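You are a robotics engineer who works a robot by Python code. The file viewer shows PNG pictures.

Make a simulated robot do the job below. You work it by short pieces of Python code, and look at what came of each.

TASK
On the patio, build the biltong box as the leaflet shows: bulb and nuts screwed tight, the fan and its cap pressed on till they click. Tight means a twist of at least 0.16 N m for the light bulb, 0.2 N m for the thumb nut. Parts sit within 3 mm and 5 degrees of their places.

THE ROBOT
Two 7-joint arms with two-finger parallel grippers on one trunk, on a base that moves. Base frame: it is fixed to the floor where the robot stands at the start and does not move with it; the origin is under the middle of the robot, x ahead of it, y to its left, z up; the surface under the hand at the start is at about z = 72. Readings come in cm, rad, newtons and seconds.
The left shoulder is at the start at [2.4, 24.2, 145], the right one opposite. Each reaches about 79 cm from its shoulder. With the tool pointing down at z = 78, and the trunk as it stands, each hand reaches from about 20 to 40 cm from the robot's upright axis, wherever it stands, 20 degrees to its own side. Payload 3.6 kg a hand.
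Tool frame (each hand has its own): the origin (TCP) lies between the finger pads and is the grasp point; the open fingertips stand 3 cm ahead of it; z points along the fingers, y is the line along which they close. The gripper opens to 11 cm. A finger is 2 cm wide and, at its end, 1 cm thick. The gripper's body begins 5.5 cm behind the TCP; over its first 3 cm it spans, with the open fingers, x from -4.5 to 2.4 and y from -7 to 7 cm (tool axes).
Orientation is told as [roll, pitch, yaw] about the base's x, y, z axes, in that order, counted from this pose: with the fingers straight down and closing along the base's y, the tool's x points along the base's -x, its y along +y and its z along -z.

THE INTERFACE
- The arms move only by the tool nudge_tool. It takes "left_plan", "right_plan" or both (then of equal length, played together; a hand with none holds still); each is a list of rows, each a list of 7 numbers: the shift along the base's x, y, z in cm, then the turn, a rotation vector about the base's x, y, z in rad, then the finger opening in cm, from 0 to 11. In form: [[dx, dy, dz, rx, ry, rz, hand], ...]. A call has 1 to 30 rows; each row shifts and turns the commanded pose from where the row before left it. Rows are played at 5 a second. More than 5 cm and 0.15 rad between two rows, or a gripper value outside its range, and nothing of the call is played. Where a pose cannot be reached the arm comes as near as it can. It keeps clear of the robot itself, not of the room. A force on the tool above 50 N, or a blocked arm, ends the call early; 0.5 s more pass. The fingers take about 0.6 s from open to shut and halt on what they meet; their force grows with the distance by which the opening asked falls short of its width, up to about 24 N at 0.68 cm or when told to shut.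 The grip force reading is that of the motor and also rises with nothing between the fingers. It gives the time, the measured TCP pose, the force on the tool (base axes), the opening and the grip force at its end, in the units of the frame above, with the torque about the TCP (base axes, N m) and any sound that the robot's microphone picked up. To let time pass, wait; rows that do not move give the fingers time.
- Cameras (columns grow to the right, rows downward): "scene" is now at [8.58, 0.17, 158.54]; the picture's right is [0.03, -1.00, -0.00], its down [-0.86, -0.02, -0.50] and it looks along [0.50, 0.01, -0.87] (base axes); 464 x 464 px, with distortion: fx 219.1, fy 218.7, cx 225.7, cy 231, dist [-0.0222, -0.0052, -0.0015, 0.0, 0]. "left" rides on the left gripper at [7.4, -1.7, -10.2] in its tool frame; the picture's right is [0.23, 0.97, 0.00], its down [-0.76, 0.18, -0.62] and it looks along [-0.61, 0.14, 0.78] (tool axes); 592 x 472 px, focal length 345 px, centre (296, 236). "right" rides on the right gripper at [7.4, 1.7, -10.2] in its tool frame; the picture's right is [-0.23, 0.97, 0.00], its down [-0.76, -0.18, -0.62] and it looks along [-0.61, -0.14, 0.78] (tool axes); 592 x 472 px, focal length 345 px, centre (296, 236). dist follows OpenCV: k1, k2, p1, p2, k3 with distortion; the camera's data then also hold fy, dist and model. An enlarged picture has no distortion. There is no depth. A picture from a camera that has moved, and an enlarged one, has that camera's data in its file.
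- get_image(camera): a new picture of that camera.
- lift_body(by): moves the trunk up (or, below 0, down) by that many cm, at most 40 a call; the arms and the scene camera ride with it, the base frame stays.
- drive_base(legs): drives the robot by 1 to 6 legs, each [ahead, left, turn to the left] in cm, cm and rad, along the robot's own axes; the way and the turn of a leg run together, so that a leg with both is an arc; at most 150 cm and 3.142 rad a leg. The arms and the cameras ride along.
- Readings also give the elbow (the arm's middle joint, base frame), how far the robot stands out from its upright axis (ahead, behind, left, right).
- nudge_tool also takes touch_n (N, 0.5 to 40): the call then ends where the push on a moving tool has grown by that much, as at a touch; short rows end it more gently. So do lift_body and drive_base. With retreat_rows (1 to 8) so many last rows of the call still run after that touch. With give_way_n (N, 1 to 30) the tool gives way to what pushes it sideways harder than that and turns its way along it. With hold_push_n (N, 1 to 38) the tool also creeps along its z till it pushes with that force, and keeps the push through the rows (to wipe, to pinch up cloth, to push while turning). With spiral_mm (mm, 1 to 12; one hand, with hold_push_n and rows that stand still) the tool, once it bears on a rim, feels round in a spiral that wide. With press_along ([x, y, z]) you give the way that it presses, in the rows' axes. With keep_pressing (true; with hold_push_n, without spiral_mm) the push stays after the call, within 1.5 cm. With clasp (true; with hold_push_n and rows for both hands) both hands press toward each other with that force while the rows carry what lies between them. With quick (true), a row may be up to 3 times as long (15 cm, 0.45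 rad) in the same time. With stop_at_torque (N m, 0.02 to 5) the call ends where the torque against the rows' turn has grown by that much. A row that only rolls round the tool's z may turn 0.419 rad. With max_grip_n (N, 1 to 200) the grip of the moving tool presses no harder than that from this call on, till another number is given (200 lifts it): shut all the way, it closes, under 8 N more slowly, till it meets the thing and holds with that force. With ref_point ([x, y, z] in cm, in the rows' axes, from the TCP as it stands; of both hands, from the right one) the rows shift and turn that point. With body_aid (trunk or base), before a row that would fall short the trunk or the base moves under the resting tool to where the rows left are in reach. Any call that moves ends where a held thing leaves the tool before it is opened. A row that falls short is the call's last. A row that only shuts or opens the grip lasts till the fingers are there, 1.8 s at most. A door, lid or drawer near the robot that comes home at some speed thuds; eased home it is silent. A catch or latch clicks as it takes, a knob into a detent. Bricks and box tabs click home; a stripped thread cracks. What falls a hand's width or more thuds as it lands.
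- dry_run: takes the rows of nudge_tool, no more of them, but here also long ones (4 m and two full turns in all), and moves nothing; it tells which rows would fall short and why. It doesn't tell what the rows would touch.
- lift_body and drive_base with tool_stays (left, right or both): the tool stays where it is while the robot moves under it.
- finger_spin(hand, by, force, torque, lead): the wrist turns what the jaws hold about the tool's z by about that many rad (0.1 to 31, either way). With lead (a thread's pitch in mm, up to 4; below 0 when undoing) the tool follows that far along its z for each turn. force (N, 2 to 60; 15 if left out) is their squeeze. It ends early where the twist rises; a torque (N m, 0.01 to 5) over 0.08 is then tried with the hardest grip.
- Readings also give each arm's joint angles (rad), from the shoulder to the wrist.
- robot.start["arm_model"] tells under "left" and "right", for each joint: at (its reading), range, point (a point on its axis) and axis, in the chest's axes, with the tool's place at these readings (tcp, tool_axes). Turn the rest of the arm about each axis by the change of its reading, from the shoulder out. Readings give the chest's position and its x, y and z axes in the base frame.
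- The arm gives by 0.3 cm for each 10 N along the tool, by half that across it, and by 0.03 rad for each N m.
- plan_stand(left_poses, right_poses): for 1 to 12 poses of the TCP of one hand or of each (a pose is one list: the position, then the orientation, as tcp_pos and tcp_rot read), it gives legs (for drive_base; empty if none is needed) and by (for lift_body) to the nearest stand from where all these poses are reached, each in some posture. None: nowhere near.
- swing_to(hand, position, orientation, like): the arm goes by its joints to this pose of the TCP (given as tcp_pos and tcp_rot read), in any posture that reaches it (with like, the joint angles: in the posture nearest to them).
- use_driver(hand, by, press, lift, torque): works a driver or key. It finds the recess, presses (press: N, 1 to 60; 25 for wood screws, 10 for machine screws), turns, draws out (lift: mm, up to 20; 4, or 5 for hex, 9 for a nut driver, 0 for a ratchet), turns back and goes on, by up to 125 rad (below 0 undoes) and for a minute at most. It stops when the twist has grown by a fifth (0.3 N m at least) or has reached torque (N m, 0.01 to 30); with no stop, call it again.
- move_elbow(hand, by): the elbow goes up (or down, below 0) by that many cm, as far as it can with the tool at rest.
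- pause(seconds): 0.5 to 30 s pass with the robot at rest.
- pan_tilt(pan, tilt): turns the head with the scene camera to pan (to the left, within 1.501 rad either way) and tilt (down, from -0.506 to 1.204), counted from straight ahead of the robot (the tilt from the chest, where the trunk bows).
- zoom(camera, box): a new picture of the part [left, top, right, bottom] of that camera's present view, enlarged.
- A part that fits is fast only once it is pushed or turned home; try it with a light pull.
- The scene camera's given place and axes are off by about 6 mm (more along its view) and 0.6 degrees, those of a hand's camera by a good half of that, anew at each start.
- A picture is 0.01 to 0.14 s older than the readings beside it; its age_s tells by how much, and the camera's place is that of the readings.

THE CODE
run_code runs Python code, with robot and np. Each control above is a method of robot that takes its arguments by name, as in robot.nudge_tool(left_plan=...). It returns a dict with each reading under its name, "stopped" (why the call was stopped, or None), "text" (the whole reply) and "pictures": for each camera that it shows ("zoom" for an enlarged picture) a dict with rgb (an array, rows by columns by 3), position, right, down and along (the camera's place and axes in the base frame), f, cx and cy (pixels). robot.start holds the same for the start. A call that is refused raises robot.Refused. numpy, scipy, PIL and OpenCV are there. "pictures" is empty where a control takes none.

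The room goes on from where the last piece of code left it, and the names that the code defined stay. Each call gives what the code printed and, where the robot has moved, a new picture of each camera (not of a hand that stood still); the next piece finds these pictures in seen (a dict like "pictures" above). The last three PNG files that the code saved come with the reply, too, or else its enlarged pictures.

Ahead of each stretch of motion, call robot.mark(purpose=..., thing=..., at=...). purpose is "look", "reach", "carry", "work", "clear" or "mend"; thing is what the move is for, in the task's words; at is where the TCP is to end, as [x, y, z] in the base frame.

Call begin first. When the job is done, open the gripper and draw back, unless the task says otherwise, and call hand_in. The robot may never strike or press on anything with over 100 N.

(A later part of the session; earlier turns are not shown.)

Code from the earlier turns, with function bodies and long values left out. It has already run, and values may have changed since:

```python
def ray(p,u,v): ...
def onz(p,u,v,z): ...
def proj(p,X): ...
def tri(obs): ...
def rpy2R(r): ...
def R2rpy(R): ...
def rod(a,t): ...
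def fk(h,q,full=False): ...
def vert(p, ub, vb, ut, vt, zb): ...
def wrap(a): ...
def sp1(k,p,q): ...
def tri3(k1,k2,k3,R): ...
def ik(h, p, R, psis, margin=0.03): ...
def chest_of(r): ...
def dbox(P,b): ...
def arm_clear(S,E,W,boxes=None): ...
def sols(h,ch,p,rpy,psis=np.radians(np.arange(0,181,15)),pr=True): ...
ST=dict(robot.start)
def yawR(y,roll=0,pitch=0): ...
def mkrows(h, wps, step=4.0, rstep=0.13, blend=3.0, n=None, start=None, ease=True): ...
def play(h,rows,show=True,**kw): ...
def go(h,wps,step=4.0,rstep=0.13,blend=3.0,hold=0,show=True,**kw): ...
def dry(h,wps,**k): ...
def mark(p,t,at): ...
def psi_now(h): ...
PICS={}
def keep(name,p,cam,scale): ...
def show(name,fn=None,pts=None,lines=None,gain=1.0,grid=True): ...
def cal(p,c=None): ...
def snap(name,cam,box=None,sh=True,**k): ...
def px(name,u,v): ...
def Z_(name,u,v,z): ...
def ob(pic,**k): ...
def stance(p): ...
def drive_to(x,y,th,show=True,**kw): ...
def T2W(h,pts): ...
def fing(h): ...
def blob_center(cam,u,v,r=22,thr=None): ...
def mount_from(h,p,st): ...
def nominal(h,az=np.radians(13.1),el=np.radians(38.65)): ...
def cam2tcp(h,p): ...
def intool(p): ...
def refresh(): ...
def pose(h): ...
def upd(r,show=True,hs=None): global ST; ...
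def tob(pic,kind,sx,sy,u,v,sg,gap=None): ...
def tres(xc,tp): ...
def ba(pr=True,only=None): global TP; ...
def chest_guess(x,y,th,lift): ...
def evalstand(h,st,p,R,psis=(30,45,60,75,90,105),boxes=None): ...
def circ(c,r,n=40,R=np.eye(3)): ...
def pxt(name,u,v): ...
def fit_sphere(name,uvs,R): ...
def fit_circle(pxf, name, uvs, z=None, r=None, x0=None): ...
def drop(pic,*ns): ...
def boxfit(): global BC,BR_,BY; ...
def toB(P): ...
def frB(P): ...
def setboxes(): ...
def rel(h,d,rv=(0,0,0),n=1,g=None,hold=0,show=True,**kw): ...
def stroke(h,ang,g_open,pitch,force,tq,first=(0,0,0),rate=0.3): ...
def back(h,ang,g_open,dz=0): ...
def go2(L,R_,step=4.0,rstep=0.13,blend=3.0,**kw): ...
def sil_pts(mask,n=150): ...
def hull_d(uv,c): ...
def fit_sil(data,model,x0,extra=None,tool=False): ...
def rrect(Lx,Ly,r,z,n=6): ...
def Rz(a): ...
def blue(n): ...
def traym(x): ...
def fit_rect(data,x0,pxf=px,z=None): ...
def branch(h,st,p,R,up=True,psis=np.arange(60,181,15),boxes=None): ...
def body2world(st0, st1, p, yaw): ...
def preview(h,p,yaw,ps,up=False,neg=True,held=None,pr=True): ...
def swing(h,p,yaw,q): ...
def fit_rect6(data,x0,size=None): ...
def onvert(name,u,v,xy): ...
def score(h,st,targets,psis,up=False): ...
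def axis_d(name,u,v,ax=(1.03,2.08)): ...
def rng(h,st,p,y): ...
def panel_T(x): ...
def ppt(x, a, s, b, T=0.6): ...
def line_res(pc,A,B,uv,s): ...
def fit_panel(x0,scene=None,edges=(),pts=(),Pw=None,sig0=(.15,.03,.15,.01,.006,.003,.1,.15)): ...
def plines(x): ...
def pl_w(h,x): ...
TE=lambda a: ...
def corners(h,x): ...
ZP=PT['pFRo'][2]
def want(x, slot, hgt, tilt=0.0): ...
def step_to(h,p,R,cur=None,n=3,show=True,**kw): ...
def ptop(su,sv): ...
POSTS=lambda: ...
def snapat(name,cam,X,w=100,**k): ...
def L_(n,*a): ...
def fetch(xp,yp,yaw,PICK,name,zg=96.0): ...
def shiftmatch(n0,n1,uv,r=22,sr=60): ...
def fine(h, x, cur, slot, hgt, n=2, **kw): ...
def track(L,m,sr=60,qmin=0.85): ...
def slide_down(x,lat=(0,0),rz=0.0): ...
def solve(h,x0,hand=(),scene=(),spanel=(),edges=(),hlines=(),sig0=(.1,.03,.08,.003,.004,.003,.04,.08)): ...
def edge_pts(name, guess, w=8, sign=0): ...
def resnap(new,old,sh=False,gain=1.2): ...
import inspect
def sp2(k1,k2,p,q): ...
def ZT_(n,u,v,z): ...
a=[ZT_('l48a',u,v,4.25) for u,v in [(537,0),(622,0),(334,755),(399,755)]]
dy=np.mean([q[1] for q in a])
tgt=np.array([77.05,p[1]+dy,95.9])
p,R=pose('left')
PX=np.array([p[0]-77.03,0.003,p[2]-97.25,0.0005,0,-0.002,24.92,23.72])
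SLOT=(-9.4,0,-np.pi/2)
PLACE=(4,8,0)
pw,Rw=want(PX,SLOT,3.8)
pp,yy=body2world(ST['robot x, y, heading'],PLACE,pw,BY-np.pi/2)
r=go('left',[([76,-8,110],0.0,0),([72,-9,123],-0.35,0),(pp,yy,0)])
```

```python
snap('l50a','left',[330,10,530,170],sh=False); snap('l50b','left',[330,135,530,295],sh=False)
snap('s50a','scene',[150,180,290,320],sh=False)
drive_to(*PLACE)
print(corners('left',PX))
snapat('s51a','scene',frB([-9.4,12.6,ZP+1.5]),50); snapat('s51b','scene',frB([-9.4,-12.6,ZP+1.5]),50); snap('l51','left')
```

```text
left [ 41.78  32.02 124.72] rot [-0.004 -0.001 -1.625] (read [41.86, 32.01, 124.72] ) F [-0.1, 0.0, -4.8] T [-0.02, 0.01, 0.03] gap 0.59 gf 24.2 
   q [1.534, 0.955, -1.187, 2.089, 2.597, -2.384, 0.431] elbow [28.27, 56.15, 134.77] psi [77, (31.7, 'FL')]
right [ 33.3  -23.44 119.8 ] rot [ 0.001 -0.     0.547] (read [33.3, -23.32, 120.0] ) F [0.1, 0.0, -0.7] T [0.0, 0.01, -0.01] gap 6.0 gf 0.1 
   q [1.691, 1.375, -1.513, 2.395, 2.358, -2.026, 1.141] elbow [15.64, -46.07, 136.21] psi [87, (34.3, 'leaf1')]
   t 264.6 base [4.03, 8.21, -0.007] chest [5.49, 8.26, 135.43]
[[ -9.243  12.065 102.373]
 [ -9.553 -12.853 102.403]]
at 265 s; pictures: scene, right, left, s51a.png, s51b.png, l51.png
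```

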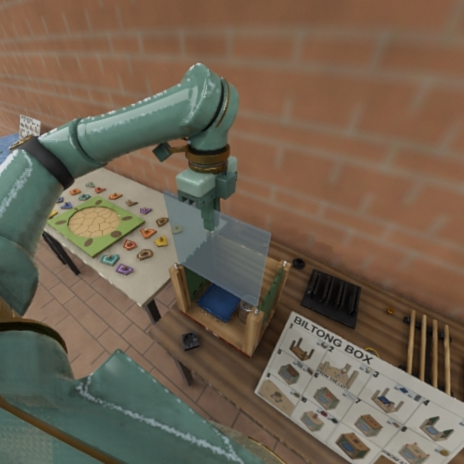

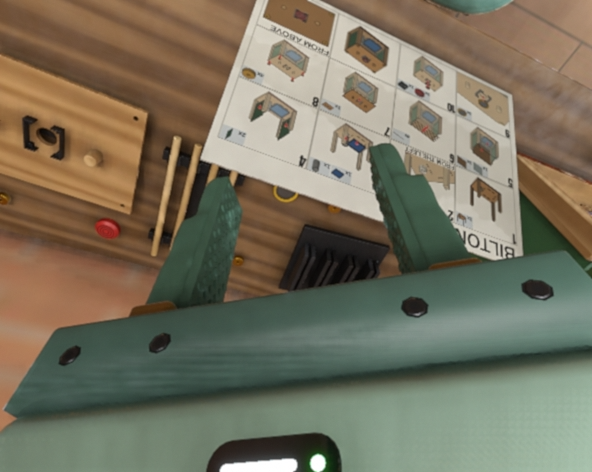

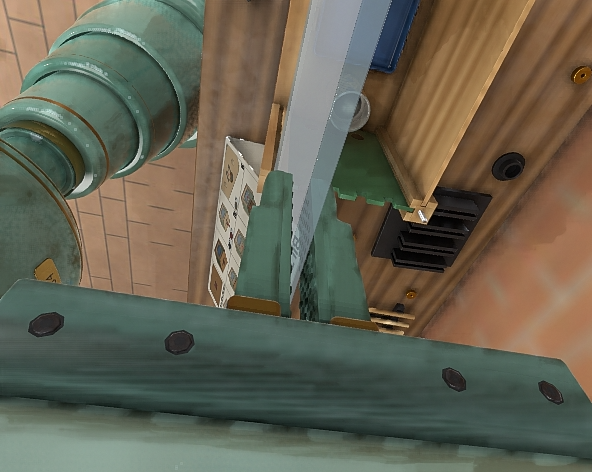

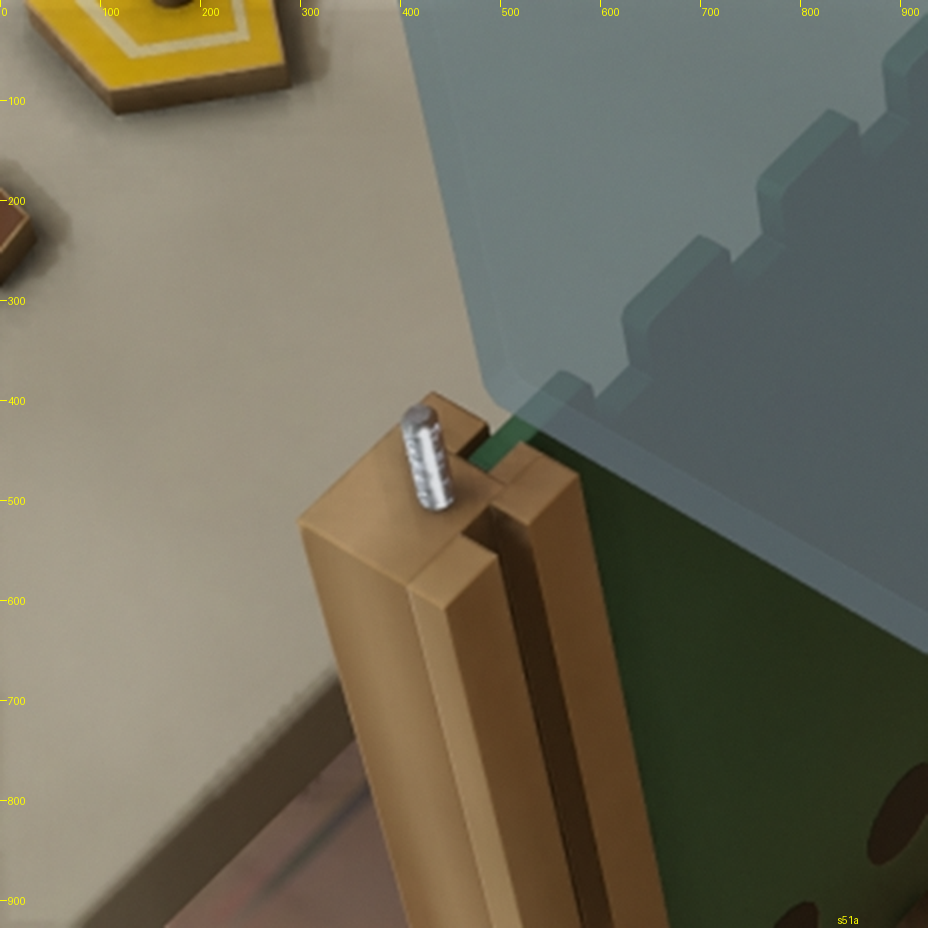

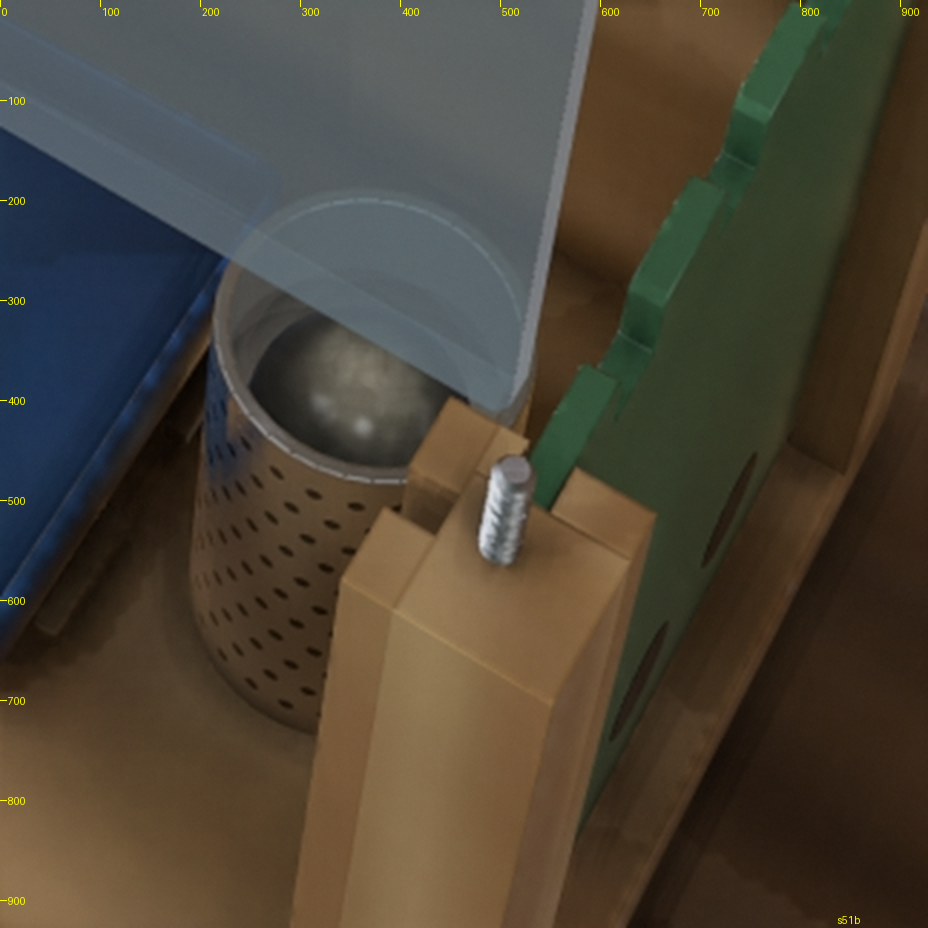

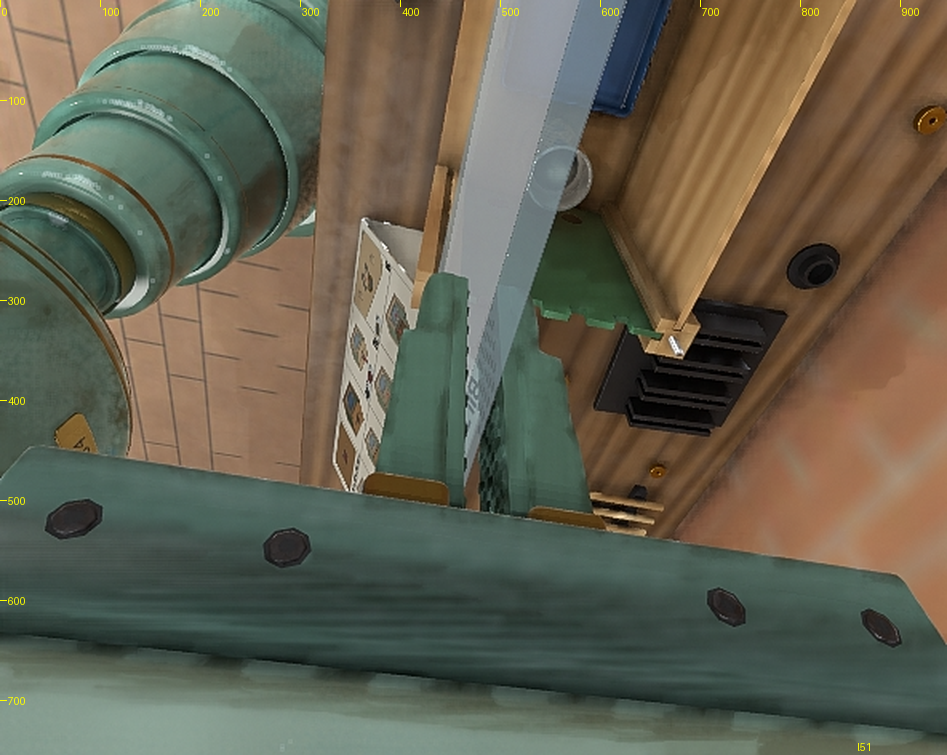

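```python
pw,Rw=want(PX,SLOT,0.6)
r=go('left',[(pw+[0,0,2.0],Rw,0),(pw,Rw,0)],step=0.6,blend=0.5,touch_n=3)
print(corners('left',PX))
snapat('s52a','scene',frB([-9.4,12.6,ZP]),40); snapat('s52b','scene',frB([-9.4,-12.6,ZP]),40)
snap('l52a','left',[220,90,340,186],sh=False);snap('l52b','left',[370,160,490,256],sh=False);snap('l52c','left',[250,0,370,96],sh=False)
```

```text
left joints allow a turn about the tool's z of: [3.84, -3.316]
left [ 41.88  32.28 121.8 ] rot [-0.002 -0.002 -1.617] (read [41.94, 32.38, 121.66] ) F [0.3, -0.2, -3.2] T [0.01, 0.01, -0.02] gap 0.59 gf 24.2 
   q [1.426, 0.974, -1.161, 2.117, 2.482, -2.332, 0.386] elbow [27.81, 56.39, 132.95] psi [77, (30.1, 'FL')]
   t 266.4 base [4.05, 8.19, -0.007] chest [5.51, 7.94, 135.41]
[[ -9.2    12.305  99.444]
 [ -9.292 -12.614  99.492]]
at 266 s; pictures: scene, left, s52a.png, s52b.png
```

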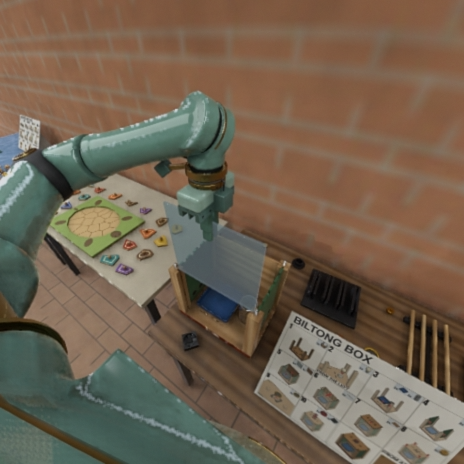

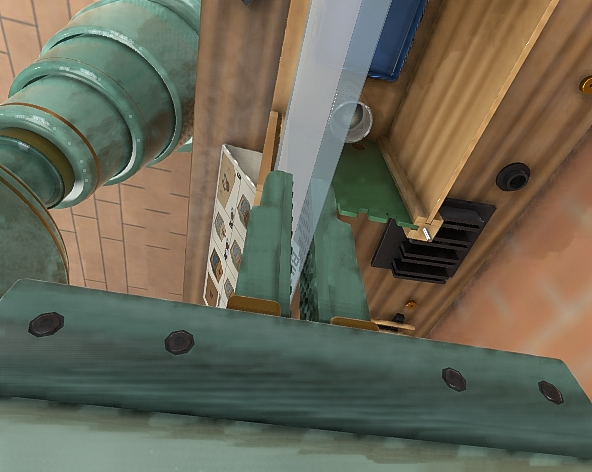

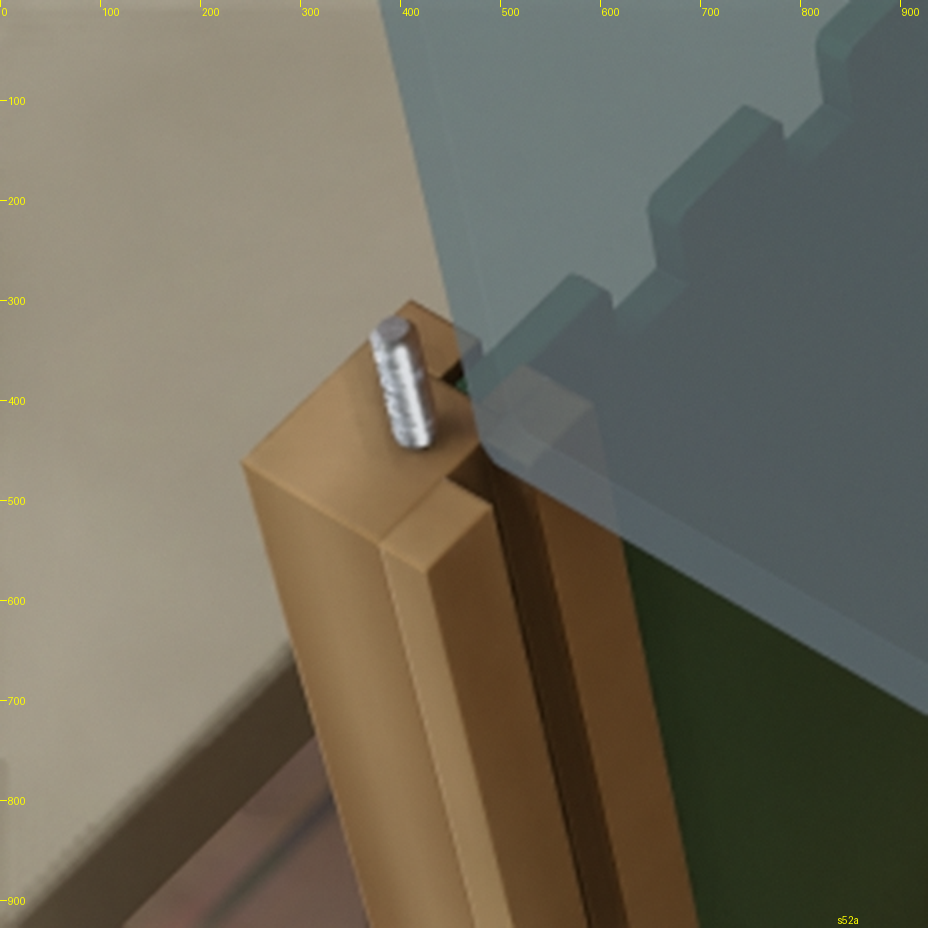

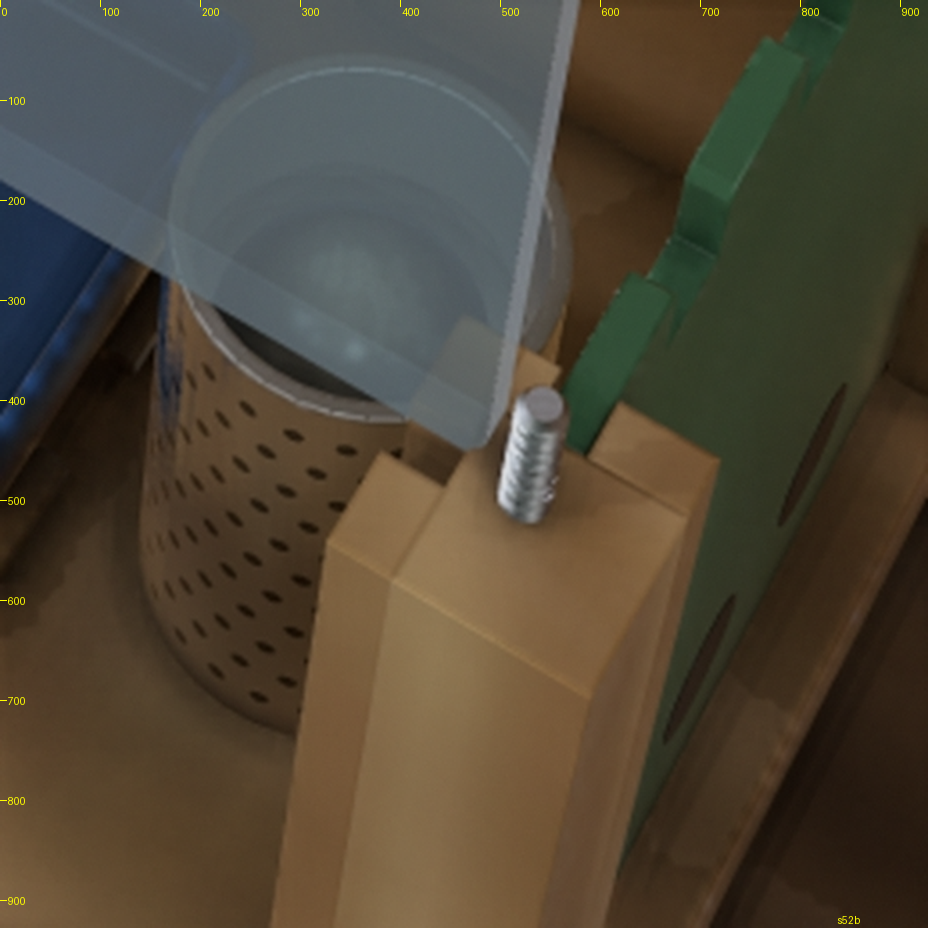

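```python
show('l52a');show('l52b');show('l52c')
```

```text
at 266 s; pictures: l52a.png, l52b.png, l52c.png
```

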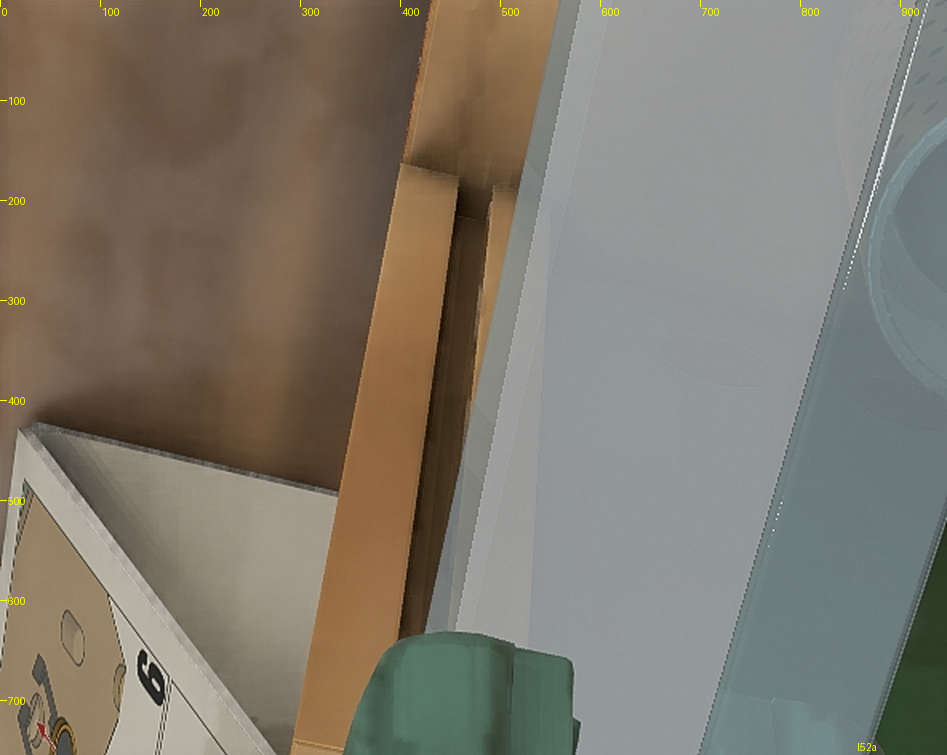

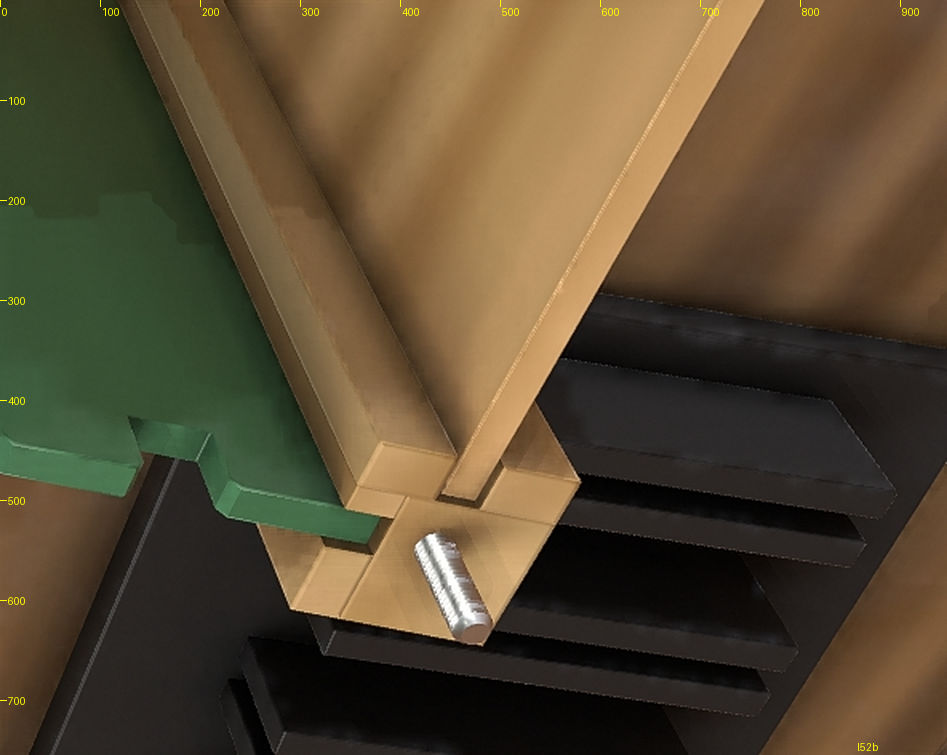

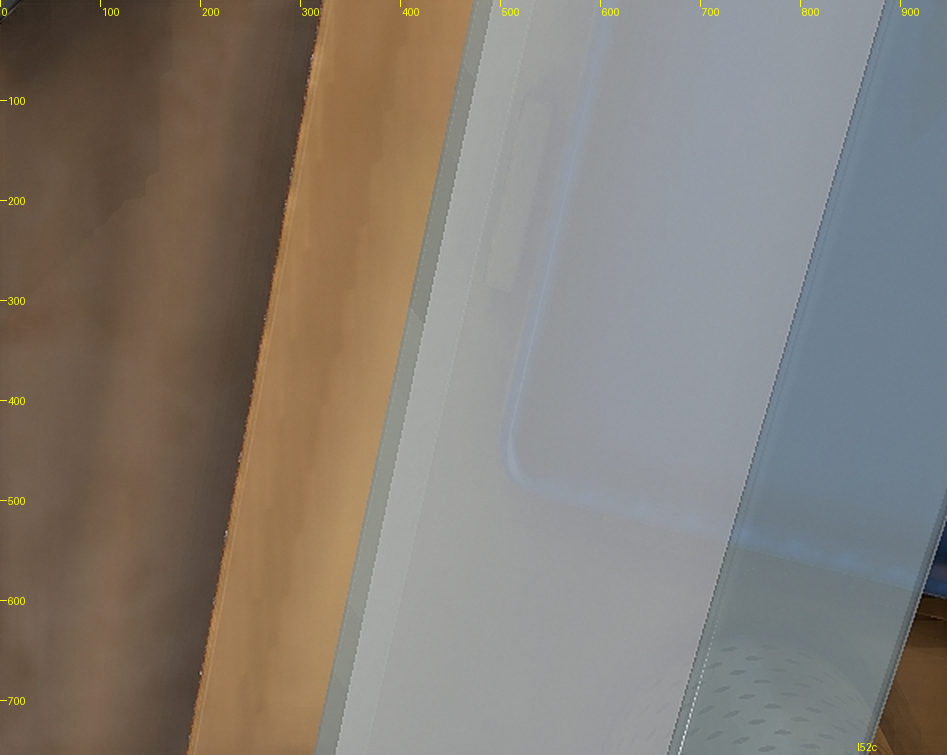

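```python
A_=np.array
hand=[('l52a',(-11,-11.8),A_([293,739.])),('l52a',(-11,-11.8,74.9),A_([401,163.])),('l52a',(-9.76,-11.8,74.9),A_([458,177.])),
('l52b',(7.8,-11.8),A_([381,442.])),('l52b',(9.04,-11.8),A_([457,456.])),('l52b',(9.76,-11.8),A_([502,465.])),('l52b',(11,-11.8),A_([580,481.])),('l52b',(9.04,-12.6),A_([436,498.])),('l52b',(9.76,-12.6),A_([481,508.])),('l52b',(7.8,-13.04),A_([346,507.])),('l52b',(7.8,-15),A_([291,608.])),('l52b',(11,-12.6),A_([556,524.]))]
scn=[('s52a',k,A_(v,float)) for k,v in {(-11,15):(242,462),(-11,11.8):(428,572),(-9.76,11.8):(492,507),(-9.76,12.6):(446,478),(-7.8,15):(411,300),(-7.8,11.8):(592,405),(-11,12.6):(381,543)}.items()]
scn+=[('s52b',k,A_(v,float)) for k,v in {(-11,-11.8):(327,541),(-9.76,-11.8):(383,453),(-9.76,-12.6):(443,488),(-11,-15):(589,695),(-7.8,-15):(718,461),(-7.8,-13.76):(621,403),(-8.6,-13.76):(588,460),(-7.8,-11.8):(466,316)}.items()]
spn=[('s52a',(1,-1,1),A_([484,456.])),('s52b',(-1,-1,1),A_([482,457.]))]
def hedge(n,u,v,w=8,hh=6,slope=-0.215):
    im=PICS[n]['rgb'].astype(float); s=PICS[n]['scale']; from scipy.ndimage import map_coordinates as mc
    ts=np.arange(-w,w+.01,0.25); prof=np.zeros((len(ts),3))
    for dv in np.arange(-hh,hh+1):
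        for c in range(3): prof[:,c]+=mc(im[:,:,c],[np.full(len(ts),(v+dv+.5)/s-.5),(u+ts+slope*dv+.5)/s-.5],order=1)
    g=np.linalg.norm(prof[8:]-prof[:-8],axis=1); return (round(u+ts[4:-4][np.argmax(g)],1),v)
EB=[('l52a',(1,-1,1),(-1,-1,1),[hedge('l52a',551,40),hedge('l52a',495,300),hedge('l52a',432,590)]),('l52c',(1,-1,1),(-1,-1,1),[hedge('l52c',472,20),hedge('l52c',392,390),hedge('l52c',318,735)])]
print(EB)
x,cur=solve('left',PX,hand,scn,spn,EB)
x1,cur1=solve('left',PX,hand,(),(),EB)
```

```text
[('l52a', (1, -1, 1), (-1, -1, 1), [(np.float64(550.2), 40), (np.float64(495.0), 300), (np.float64(433.2), 590)]), ('l52c', (1, -1, 1), (-1, -1, 1), [(np.float64(469.0), 20), (np.float64(390.2), 390), (np.float64(317.0), 735)])]
corners [[-9.185, 12.071, 0.562], [-9.274, -12.867, 0.716]] sd [0.036 0.043 0.072 0.029 0.034 0.081]
panel [-0.007  0.006 -1.363 -0.    -0.005 -0.001 24.939 23.744] tool corr [-0.01   0.006 -0.003  0.001 -0.001  0.001] worst 1.5 0 of 84 rms 0.49
corners [[-9.167, 12.35, 0.688], [-9.278, -12.57, 0.713]] sd [0.044 0.142 0.135 0.029 0.142 0.13 ]
panel [ 0.141  0.005 -1.387 -0.     0.    -0.001 24.92  23.719] tool corr [ 0.007  0.023  0.01   0.001 -0.     0.   ] worst 1.0 30 of 50 rms 0.34
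at 266 s; pictures: none, as the robot has not moved
```

```python
PX=x; pw,Rw=want(PX,SLOT,0.35)
r=step_to('left',pw,Rw,cur=cur,n=3,touch_n=3)
m={'l52a':'l53a','l52b':'l53b','s52a':'s53a','s52b':'s53b'}
for o,n in m.items(): resnap(n,o)
hand2=track(hand,m); scn2=track(scn,m,qmin=0.8); spn2=track(spn,m,qmin=0.3)
show('l53a');show('s53a');show('s53b')
```

```text
shift [-0.185  0.268 -0.289] turn [ 0.006 -0.001  0.004]
left joints allow a turn about the tool's z of: [3.84, -3.316]
left [ 41.71  32.46 121.36] rot [ 0.004  0.004 -1.609] (read [41.76, 32.57, 121.54] ) F [0.7, 0.1, -3.6] T [0.01, -0.03, -0.01] gap 0.59 gf 24.7 
   q [1.419, 0.984, -1.161, 2.129, 2.466, -2.327, 0.389] elbow [27.47, 56.6, 132.55] psi [77, (30.1, 'FL')]
   t 267.5 base [4.05, 8.18, -0.007] chest [5.52, 7.94, 135.41]
(-11, -11.8) [-6 30] 0.82; (-11, -11.8, 74.9) [-14  22] 0.96; (-9.76, -11.8, 74.9) [-14  23] 0.98; (7.8, -11.8) [-12  31] 0.98; (9.04, -11.8) [-12  31] 0.98; (9.76, -11.8) [-13  31] 0.99; (11, -11.8) [-14  30] 0.95; (9.04, -12.6) [-12  31] 0.97; (9.76, -12.6) [-13  30] 0.98; (7.8, -13.04) [-12  30] 0.99; (7.8, -15) [-13  29] 0.99; (11, -12.6) [-10  25] 1.0; 
(-11, 15) [ 4 -7] 0.96; (-11, 11.8) [ 1 -8] 1.0; (-9.76, 11.8) [ 1 -8] 1.0; (-9.76, 12.6) [ 1 -8] 0.99; (-7.8, 15) [ 1 -5] 0.93; (-7.8, 11.8) [-1 -7] 0.99; (-11, 12.6) [ 2 -9] 0.98; (-11, -11.8) [ -2 -17] 1.0; (-9.76, -11.8) [ -3 -15] 0.99; (-9.76, -12.6) [ -4 -16] 1.0; (-11, -15) [ -6 -20] 0.98; (-7.8, -15) [ -8 -16] 1.0; (-7.8, -13.76) [ -6 -15] 1.0; (-8.6, -13.76) [ -6 -15] 0.99; (-7.8, -11.8) [ -6 -14] 0.96; 
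(1, -1, 1) [-13   5] 0.93; (-1, -1, 1) [-16  28] 0.83;
at 268 s; pictures: scene, l53a.png, s53a.png, s53b.png
```

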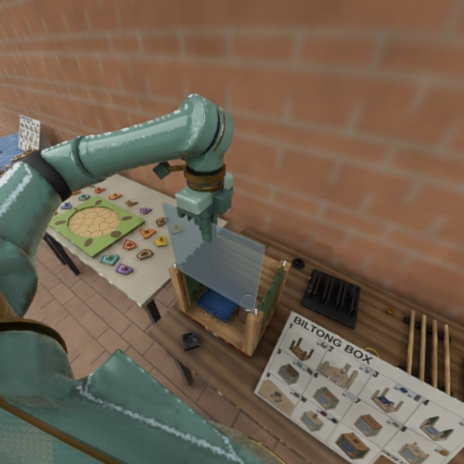

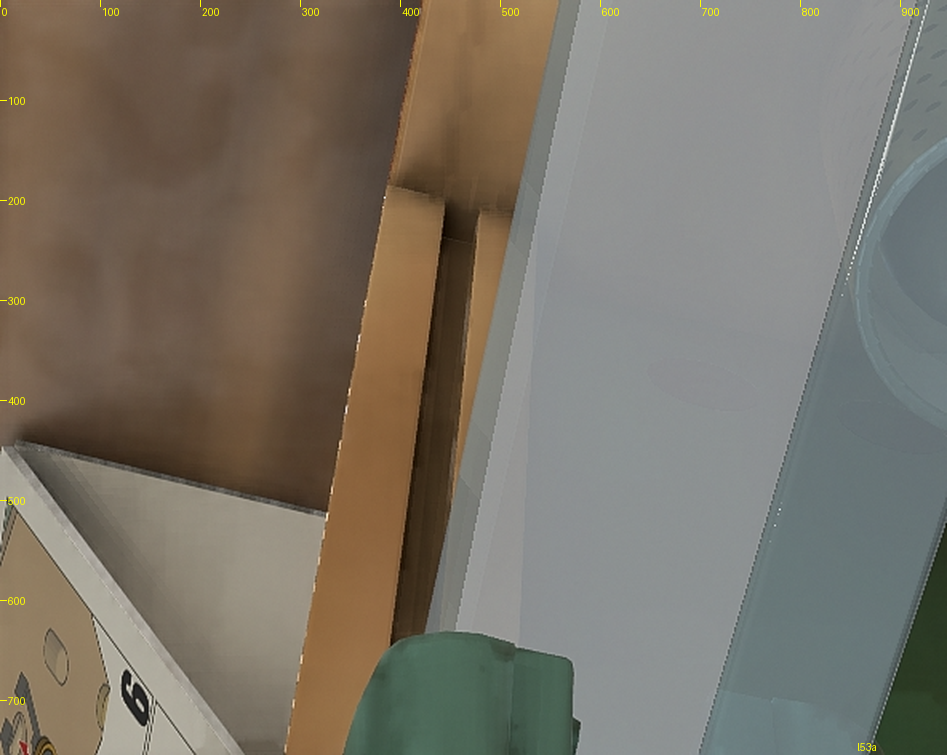

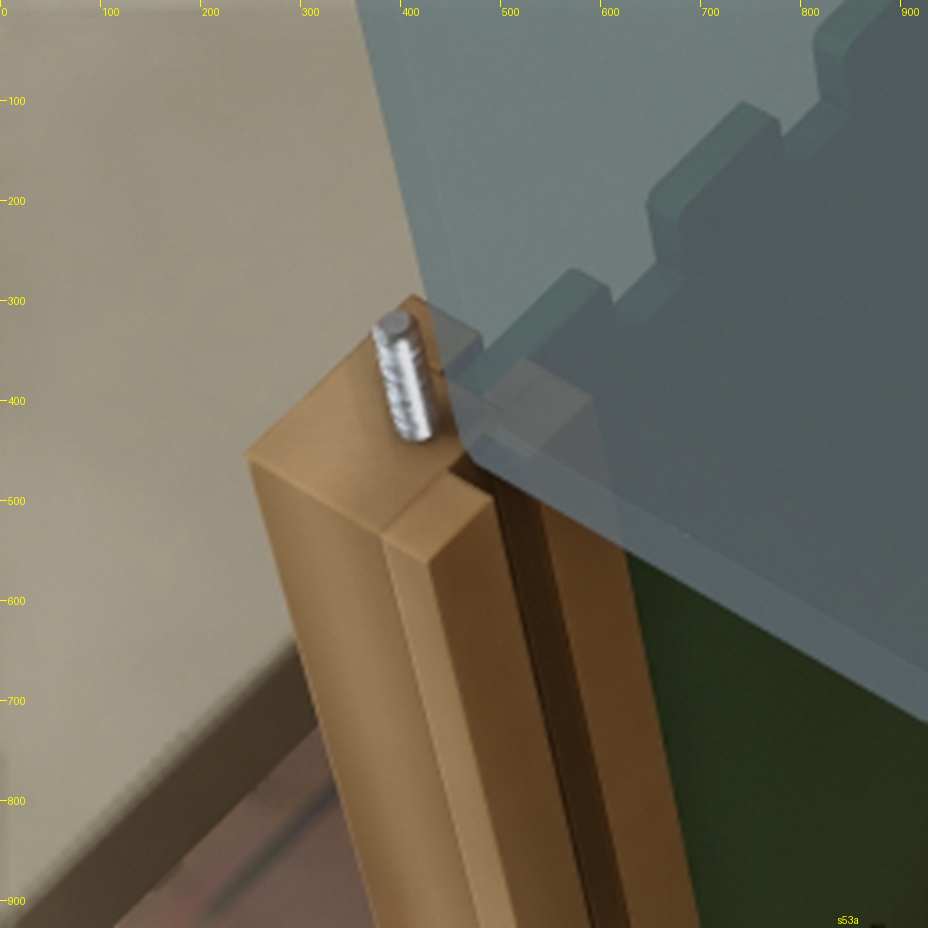

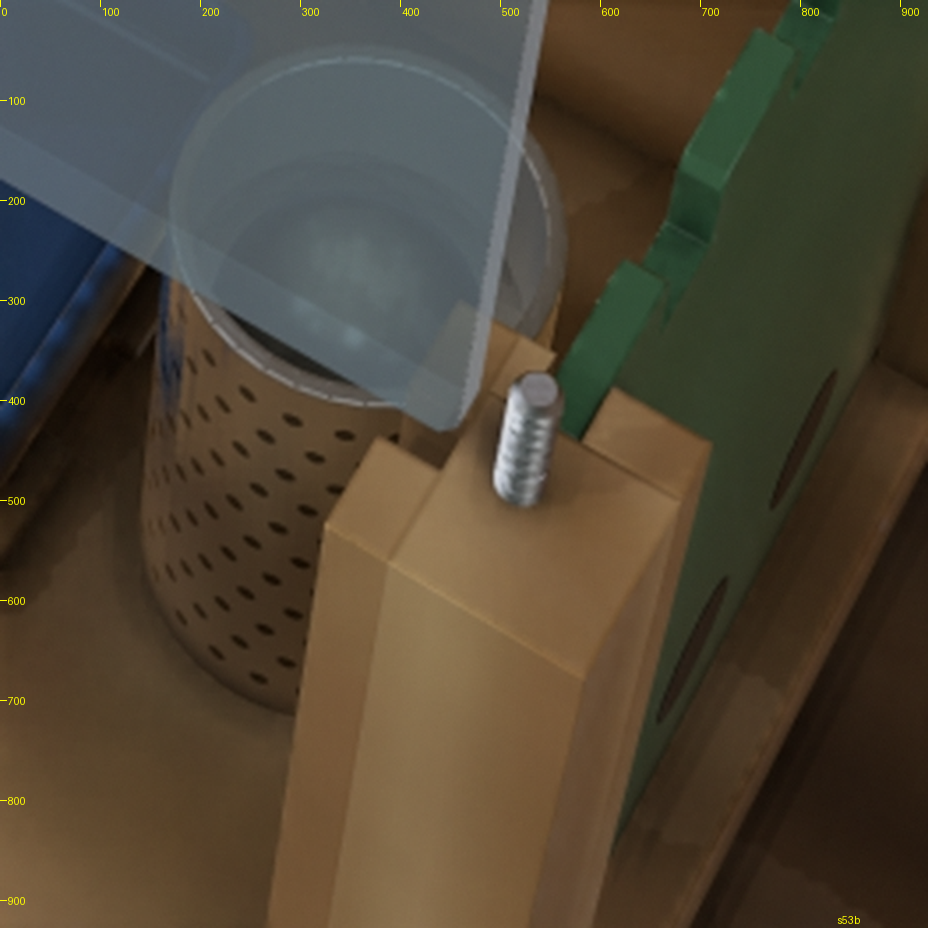

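```python
spn2=[('s53a',(1,-1,1),A_([464,456.])),('s53b',(-1,-1,1),A_([455,440.]))]
hand2=[h_ for h_ in hand2 if h_[1]!=(11,-12.6)]
x,cur=solve('left',PX,hand2,scn2,spn2,EB)
x1,cur1=solve('left',PX,hand2,(),(),EB)
```

```text
corners [[-9.304, 12.358, 0.337], [-9.214, -12.597, 0.363]] sd [0.047 0.046 0.079 0.04  0.035 0.096]
panel [-0.021  0.006 -1.35  -0.    -0.005 -0.001 24.956 23.757] tool corr [ 0.004  0.003  0.176  0.    -0.002  0.001] worst 1.8 10 of 80 rms 0.52
corners [[-9.258, 12.364, 0.337], [-9.2, -12.574, 0.365]] sd [0.065 0.147 0.143 0.045 0.147 0.139]
panel [-0.007  0.006 -1.363 -0.    -0.005 -0.001 24.939 23.744] tool corr [ 0.043  0.004  0.153  0.    -0.001 -0.001] worst 1.5 10 of 46 rms 0.44
at 268 s; pictures: none, as the robot has not moved
```

```python
PX=x; r=fine('left',PX,cur,SLOT,0.2,touch_n=3)
m={'l53a':'l54a','l53b':'l54b','s53a':'s54a','s53b':'s54b'}
for o,n in m.items(): resnap(n,o)
hand3=track(hand2,m); scn3=track(scn2,m,qmin=0.8); spn3=track(spn2,m,qmin=0.3)
x1,cur1=solve('left',PX,hand3,(),(),EB)
show('l54a');show('s54a');show('s54b')
```

```text
shift [-0.135  0.126 -0.15 ] turn [-0.     0.    -0.004]
left joints allow a turn about the tool's z of: [3.665, -3.316]
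left [ 41.49  32.52 121.44] rot [ 0.005  0.003 -1.608] (read [41.7, 32.61, 121.34] ) F [0.7, 0.9, -4.1] T [-0.01, -0.02, 0.01] gap 0.59 gf 24.2 
   q [1.412, 0.99, -1.159, 2.136, 2.461, -2.321, 0.387] elbow [27.26, 56.54, 132.32] psi [77, (30.1, 'FL')]
   t 268.2 base [4.05, 8.19, -0.007] chest [5.52, 7.94, 135.41]
(-11, -11.8, 74.9) [4 8] 0.94; (-9.76, -11.8, 74.9) [4 8] 0.98; (7.8, -11.8) [ 6 11] 0.98; (9.04, -11.8) [ 7 11] 0.98; (9.76, -11.8) [ 7 11] 1.0; (11, -11.8) [ 7 11] 0.98; (9.04, -12.6) [ 6 11] 0.98; (9.76, -12.6) [ 7 11] 0.99; (7.8, -13.04) [ 7 11] 0.99; (7.8, -15) [ 7 11] 1.0; 
(-11, 15) [ 6 -6] 0.96; (-11, 11.8) [ 5 -6] 1.0; (-9.76, 11.8) [21 57] 0.8; (-9.76, 12.6) [ 2 -5] 0.85; (-7.8, 15) [ 4 -3] 0.8; (-7.8, 11.8) [ 4 -5] 0.99; (-11, 12.6) [ 6 -6] 0.98; (-11, -11.8) [ -3 -17] 0.99; (-9.76, -11.8) [ -4 -16] 0.97; (-9.76, -12.6) [ -5 -17] 1.0; (-11, -15) [ -8 -21] 0.97; (-7.8, -15) [-10 -17] 1.0; (-7.8, -13.76) [ -8 -15] 0.99; (-8.6, -13.76) [ -8 -16] 0.99; (-7.8, -11.8) [57 22] 0.8; 
(1, -1, 1) [42 35] 0.76; (-1, -1, 1) [-11  -8] 0.94; 
corners [[-9.449, 12.481, 0.267], [-9.366, -12.474, 0.284]] sd [0.063 0.147 0.14  0.044 0.147 0.137]
panel [-0.021  0.006 -1.35  -0.    -0.005 -0.001 24.956 23.757] tool corr [ 0.056  0.071  0.015  0.001 -0.001 -0.   ] worst 1.0 34 of 46 rms 0.37
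at 268 s; pictures: scene, l54a.png, s54a.png, s54b.png
```

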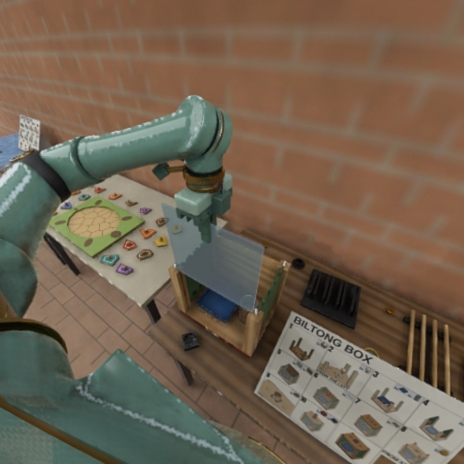

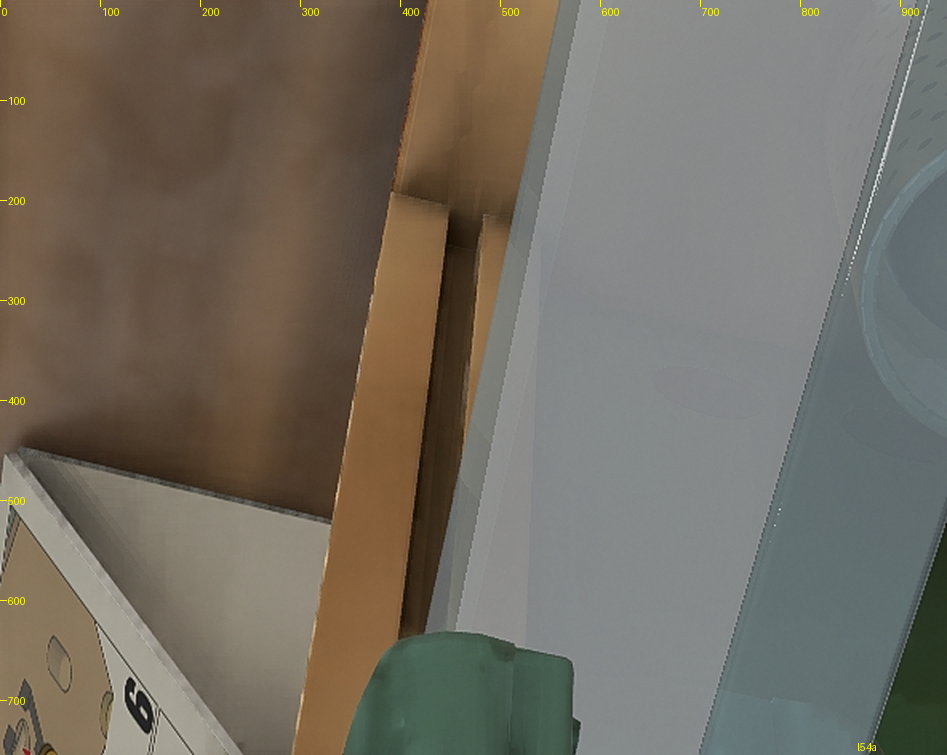

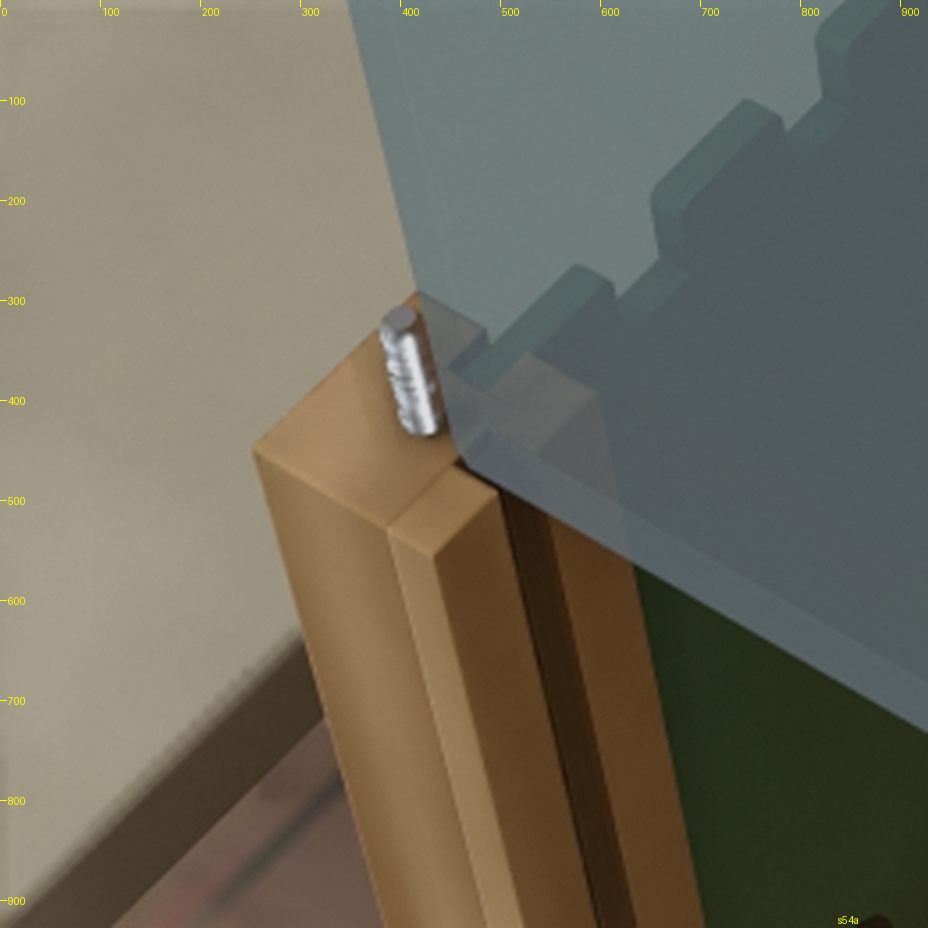

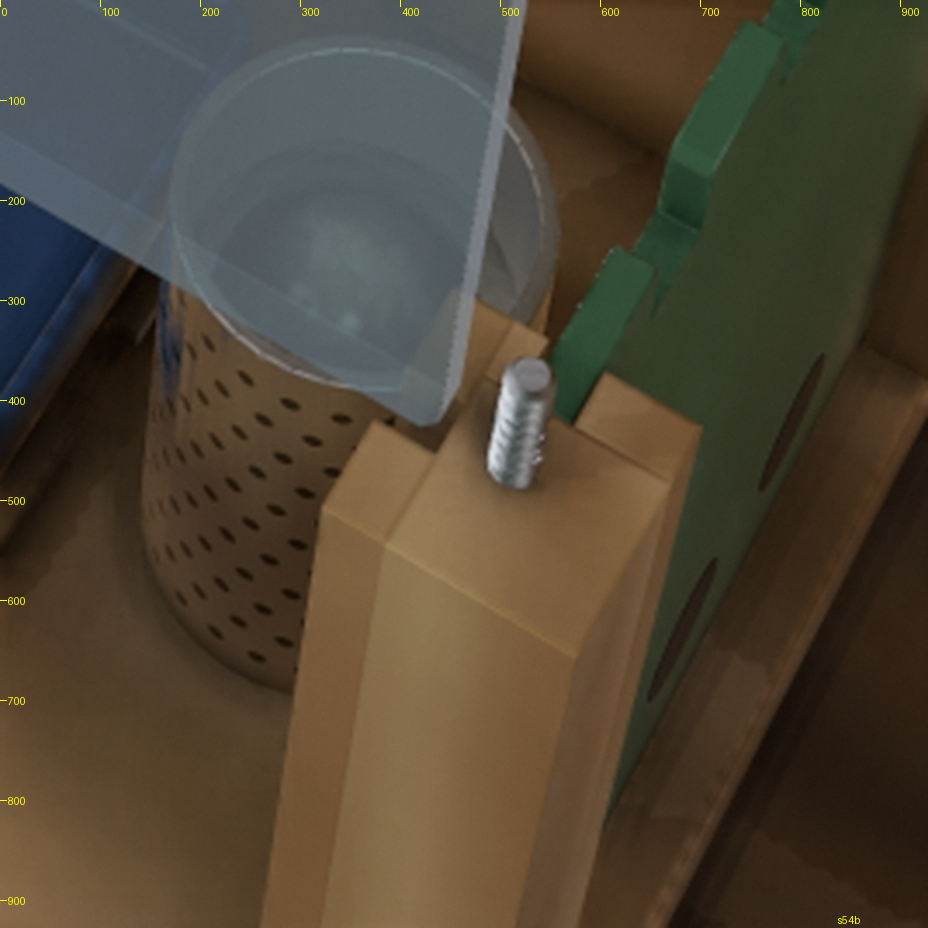

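```python
r=play('left',[[0.0,0,-0.03,0,0,0.001,0]]+[[0,0,-0.12,0,0,0,0]]*3+[[0,0,-0.3,0,0,0,0]]*4,touch_n=2)
print(corners('left',PX))
resnap('s55a','s54a');resnap('s55b','s54b');show('s55a');show('s55b')
```

```text
left joints allow a turn about the tool's z of: [3.665, -2.967]
left [ 41.52  32.73 119.59] rot [ 0.005  0.001 -1.61 ] (read [41.55, 32.81, 119.7] ) F [-0.3, -0.4, -4.7] T [-0.06, 0.0, -0.02] gap 0.59 gf 24.2 
   q [1.351, 0.997, -1.143, 2.145, 2.391, -2.288, 0.353] elbow [27.01, 57.0, 131.5] psi [77, (29.3, 'FL')]
   t 270.5 base [4.05, 8.18, -0.007] chest [5.51, 7.93, 135.41]
[[ -9.483  12.546  97.136]
 [ -9.425 -12.41   97.233]]
at 270 s; pictures: scene, left, s55a.png, s55b.png
```

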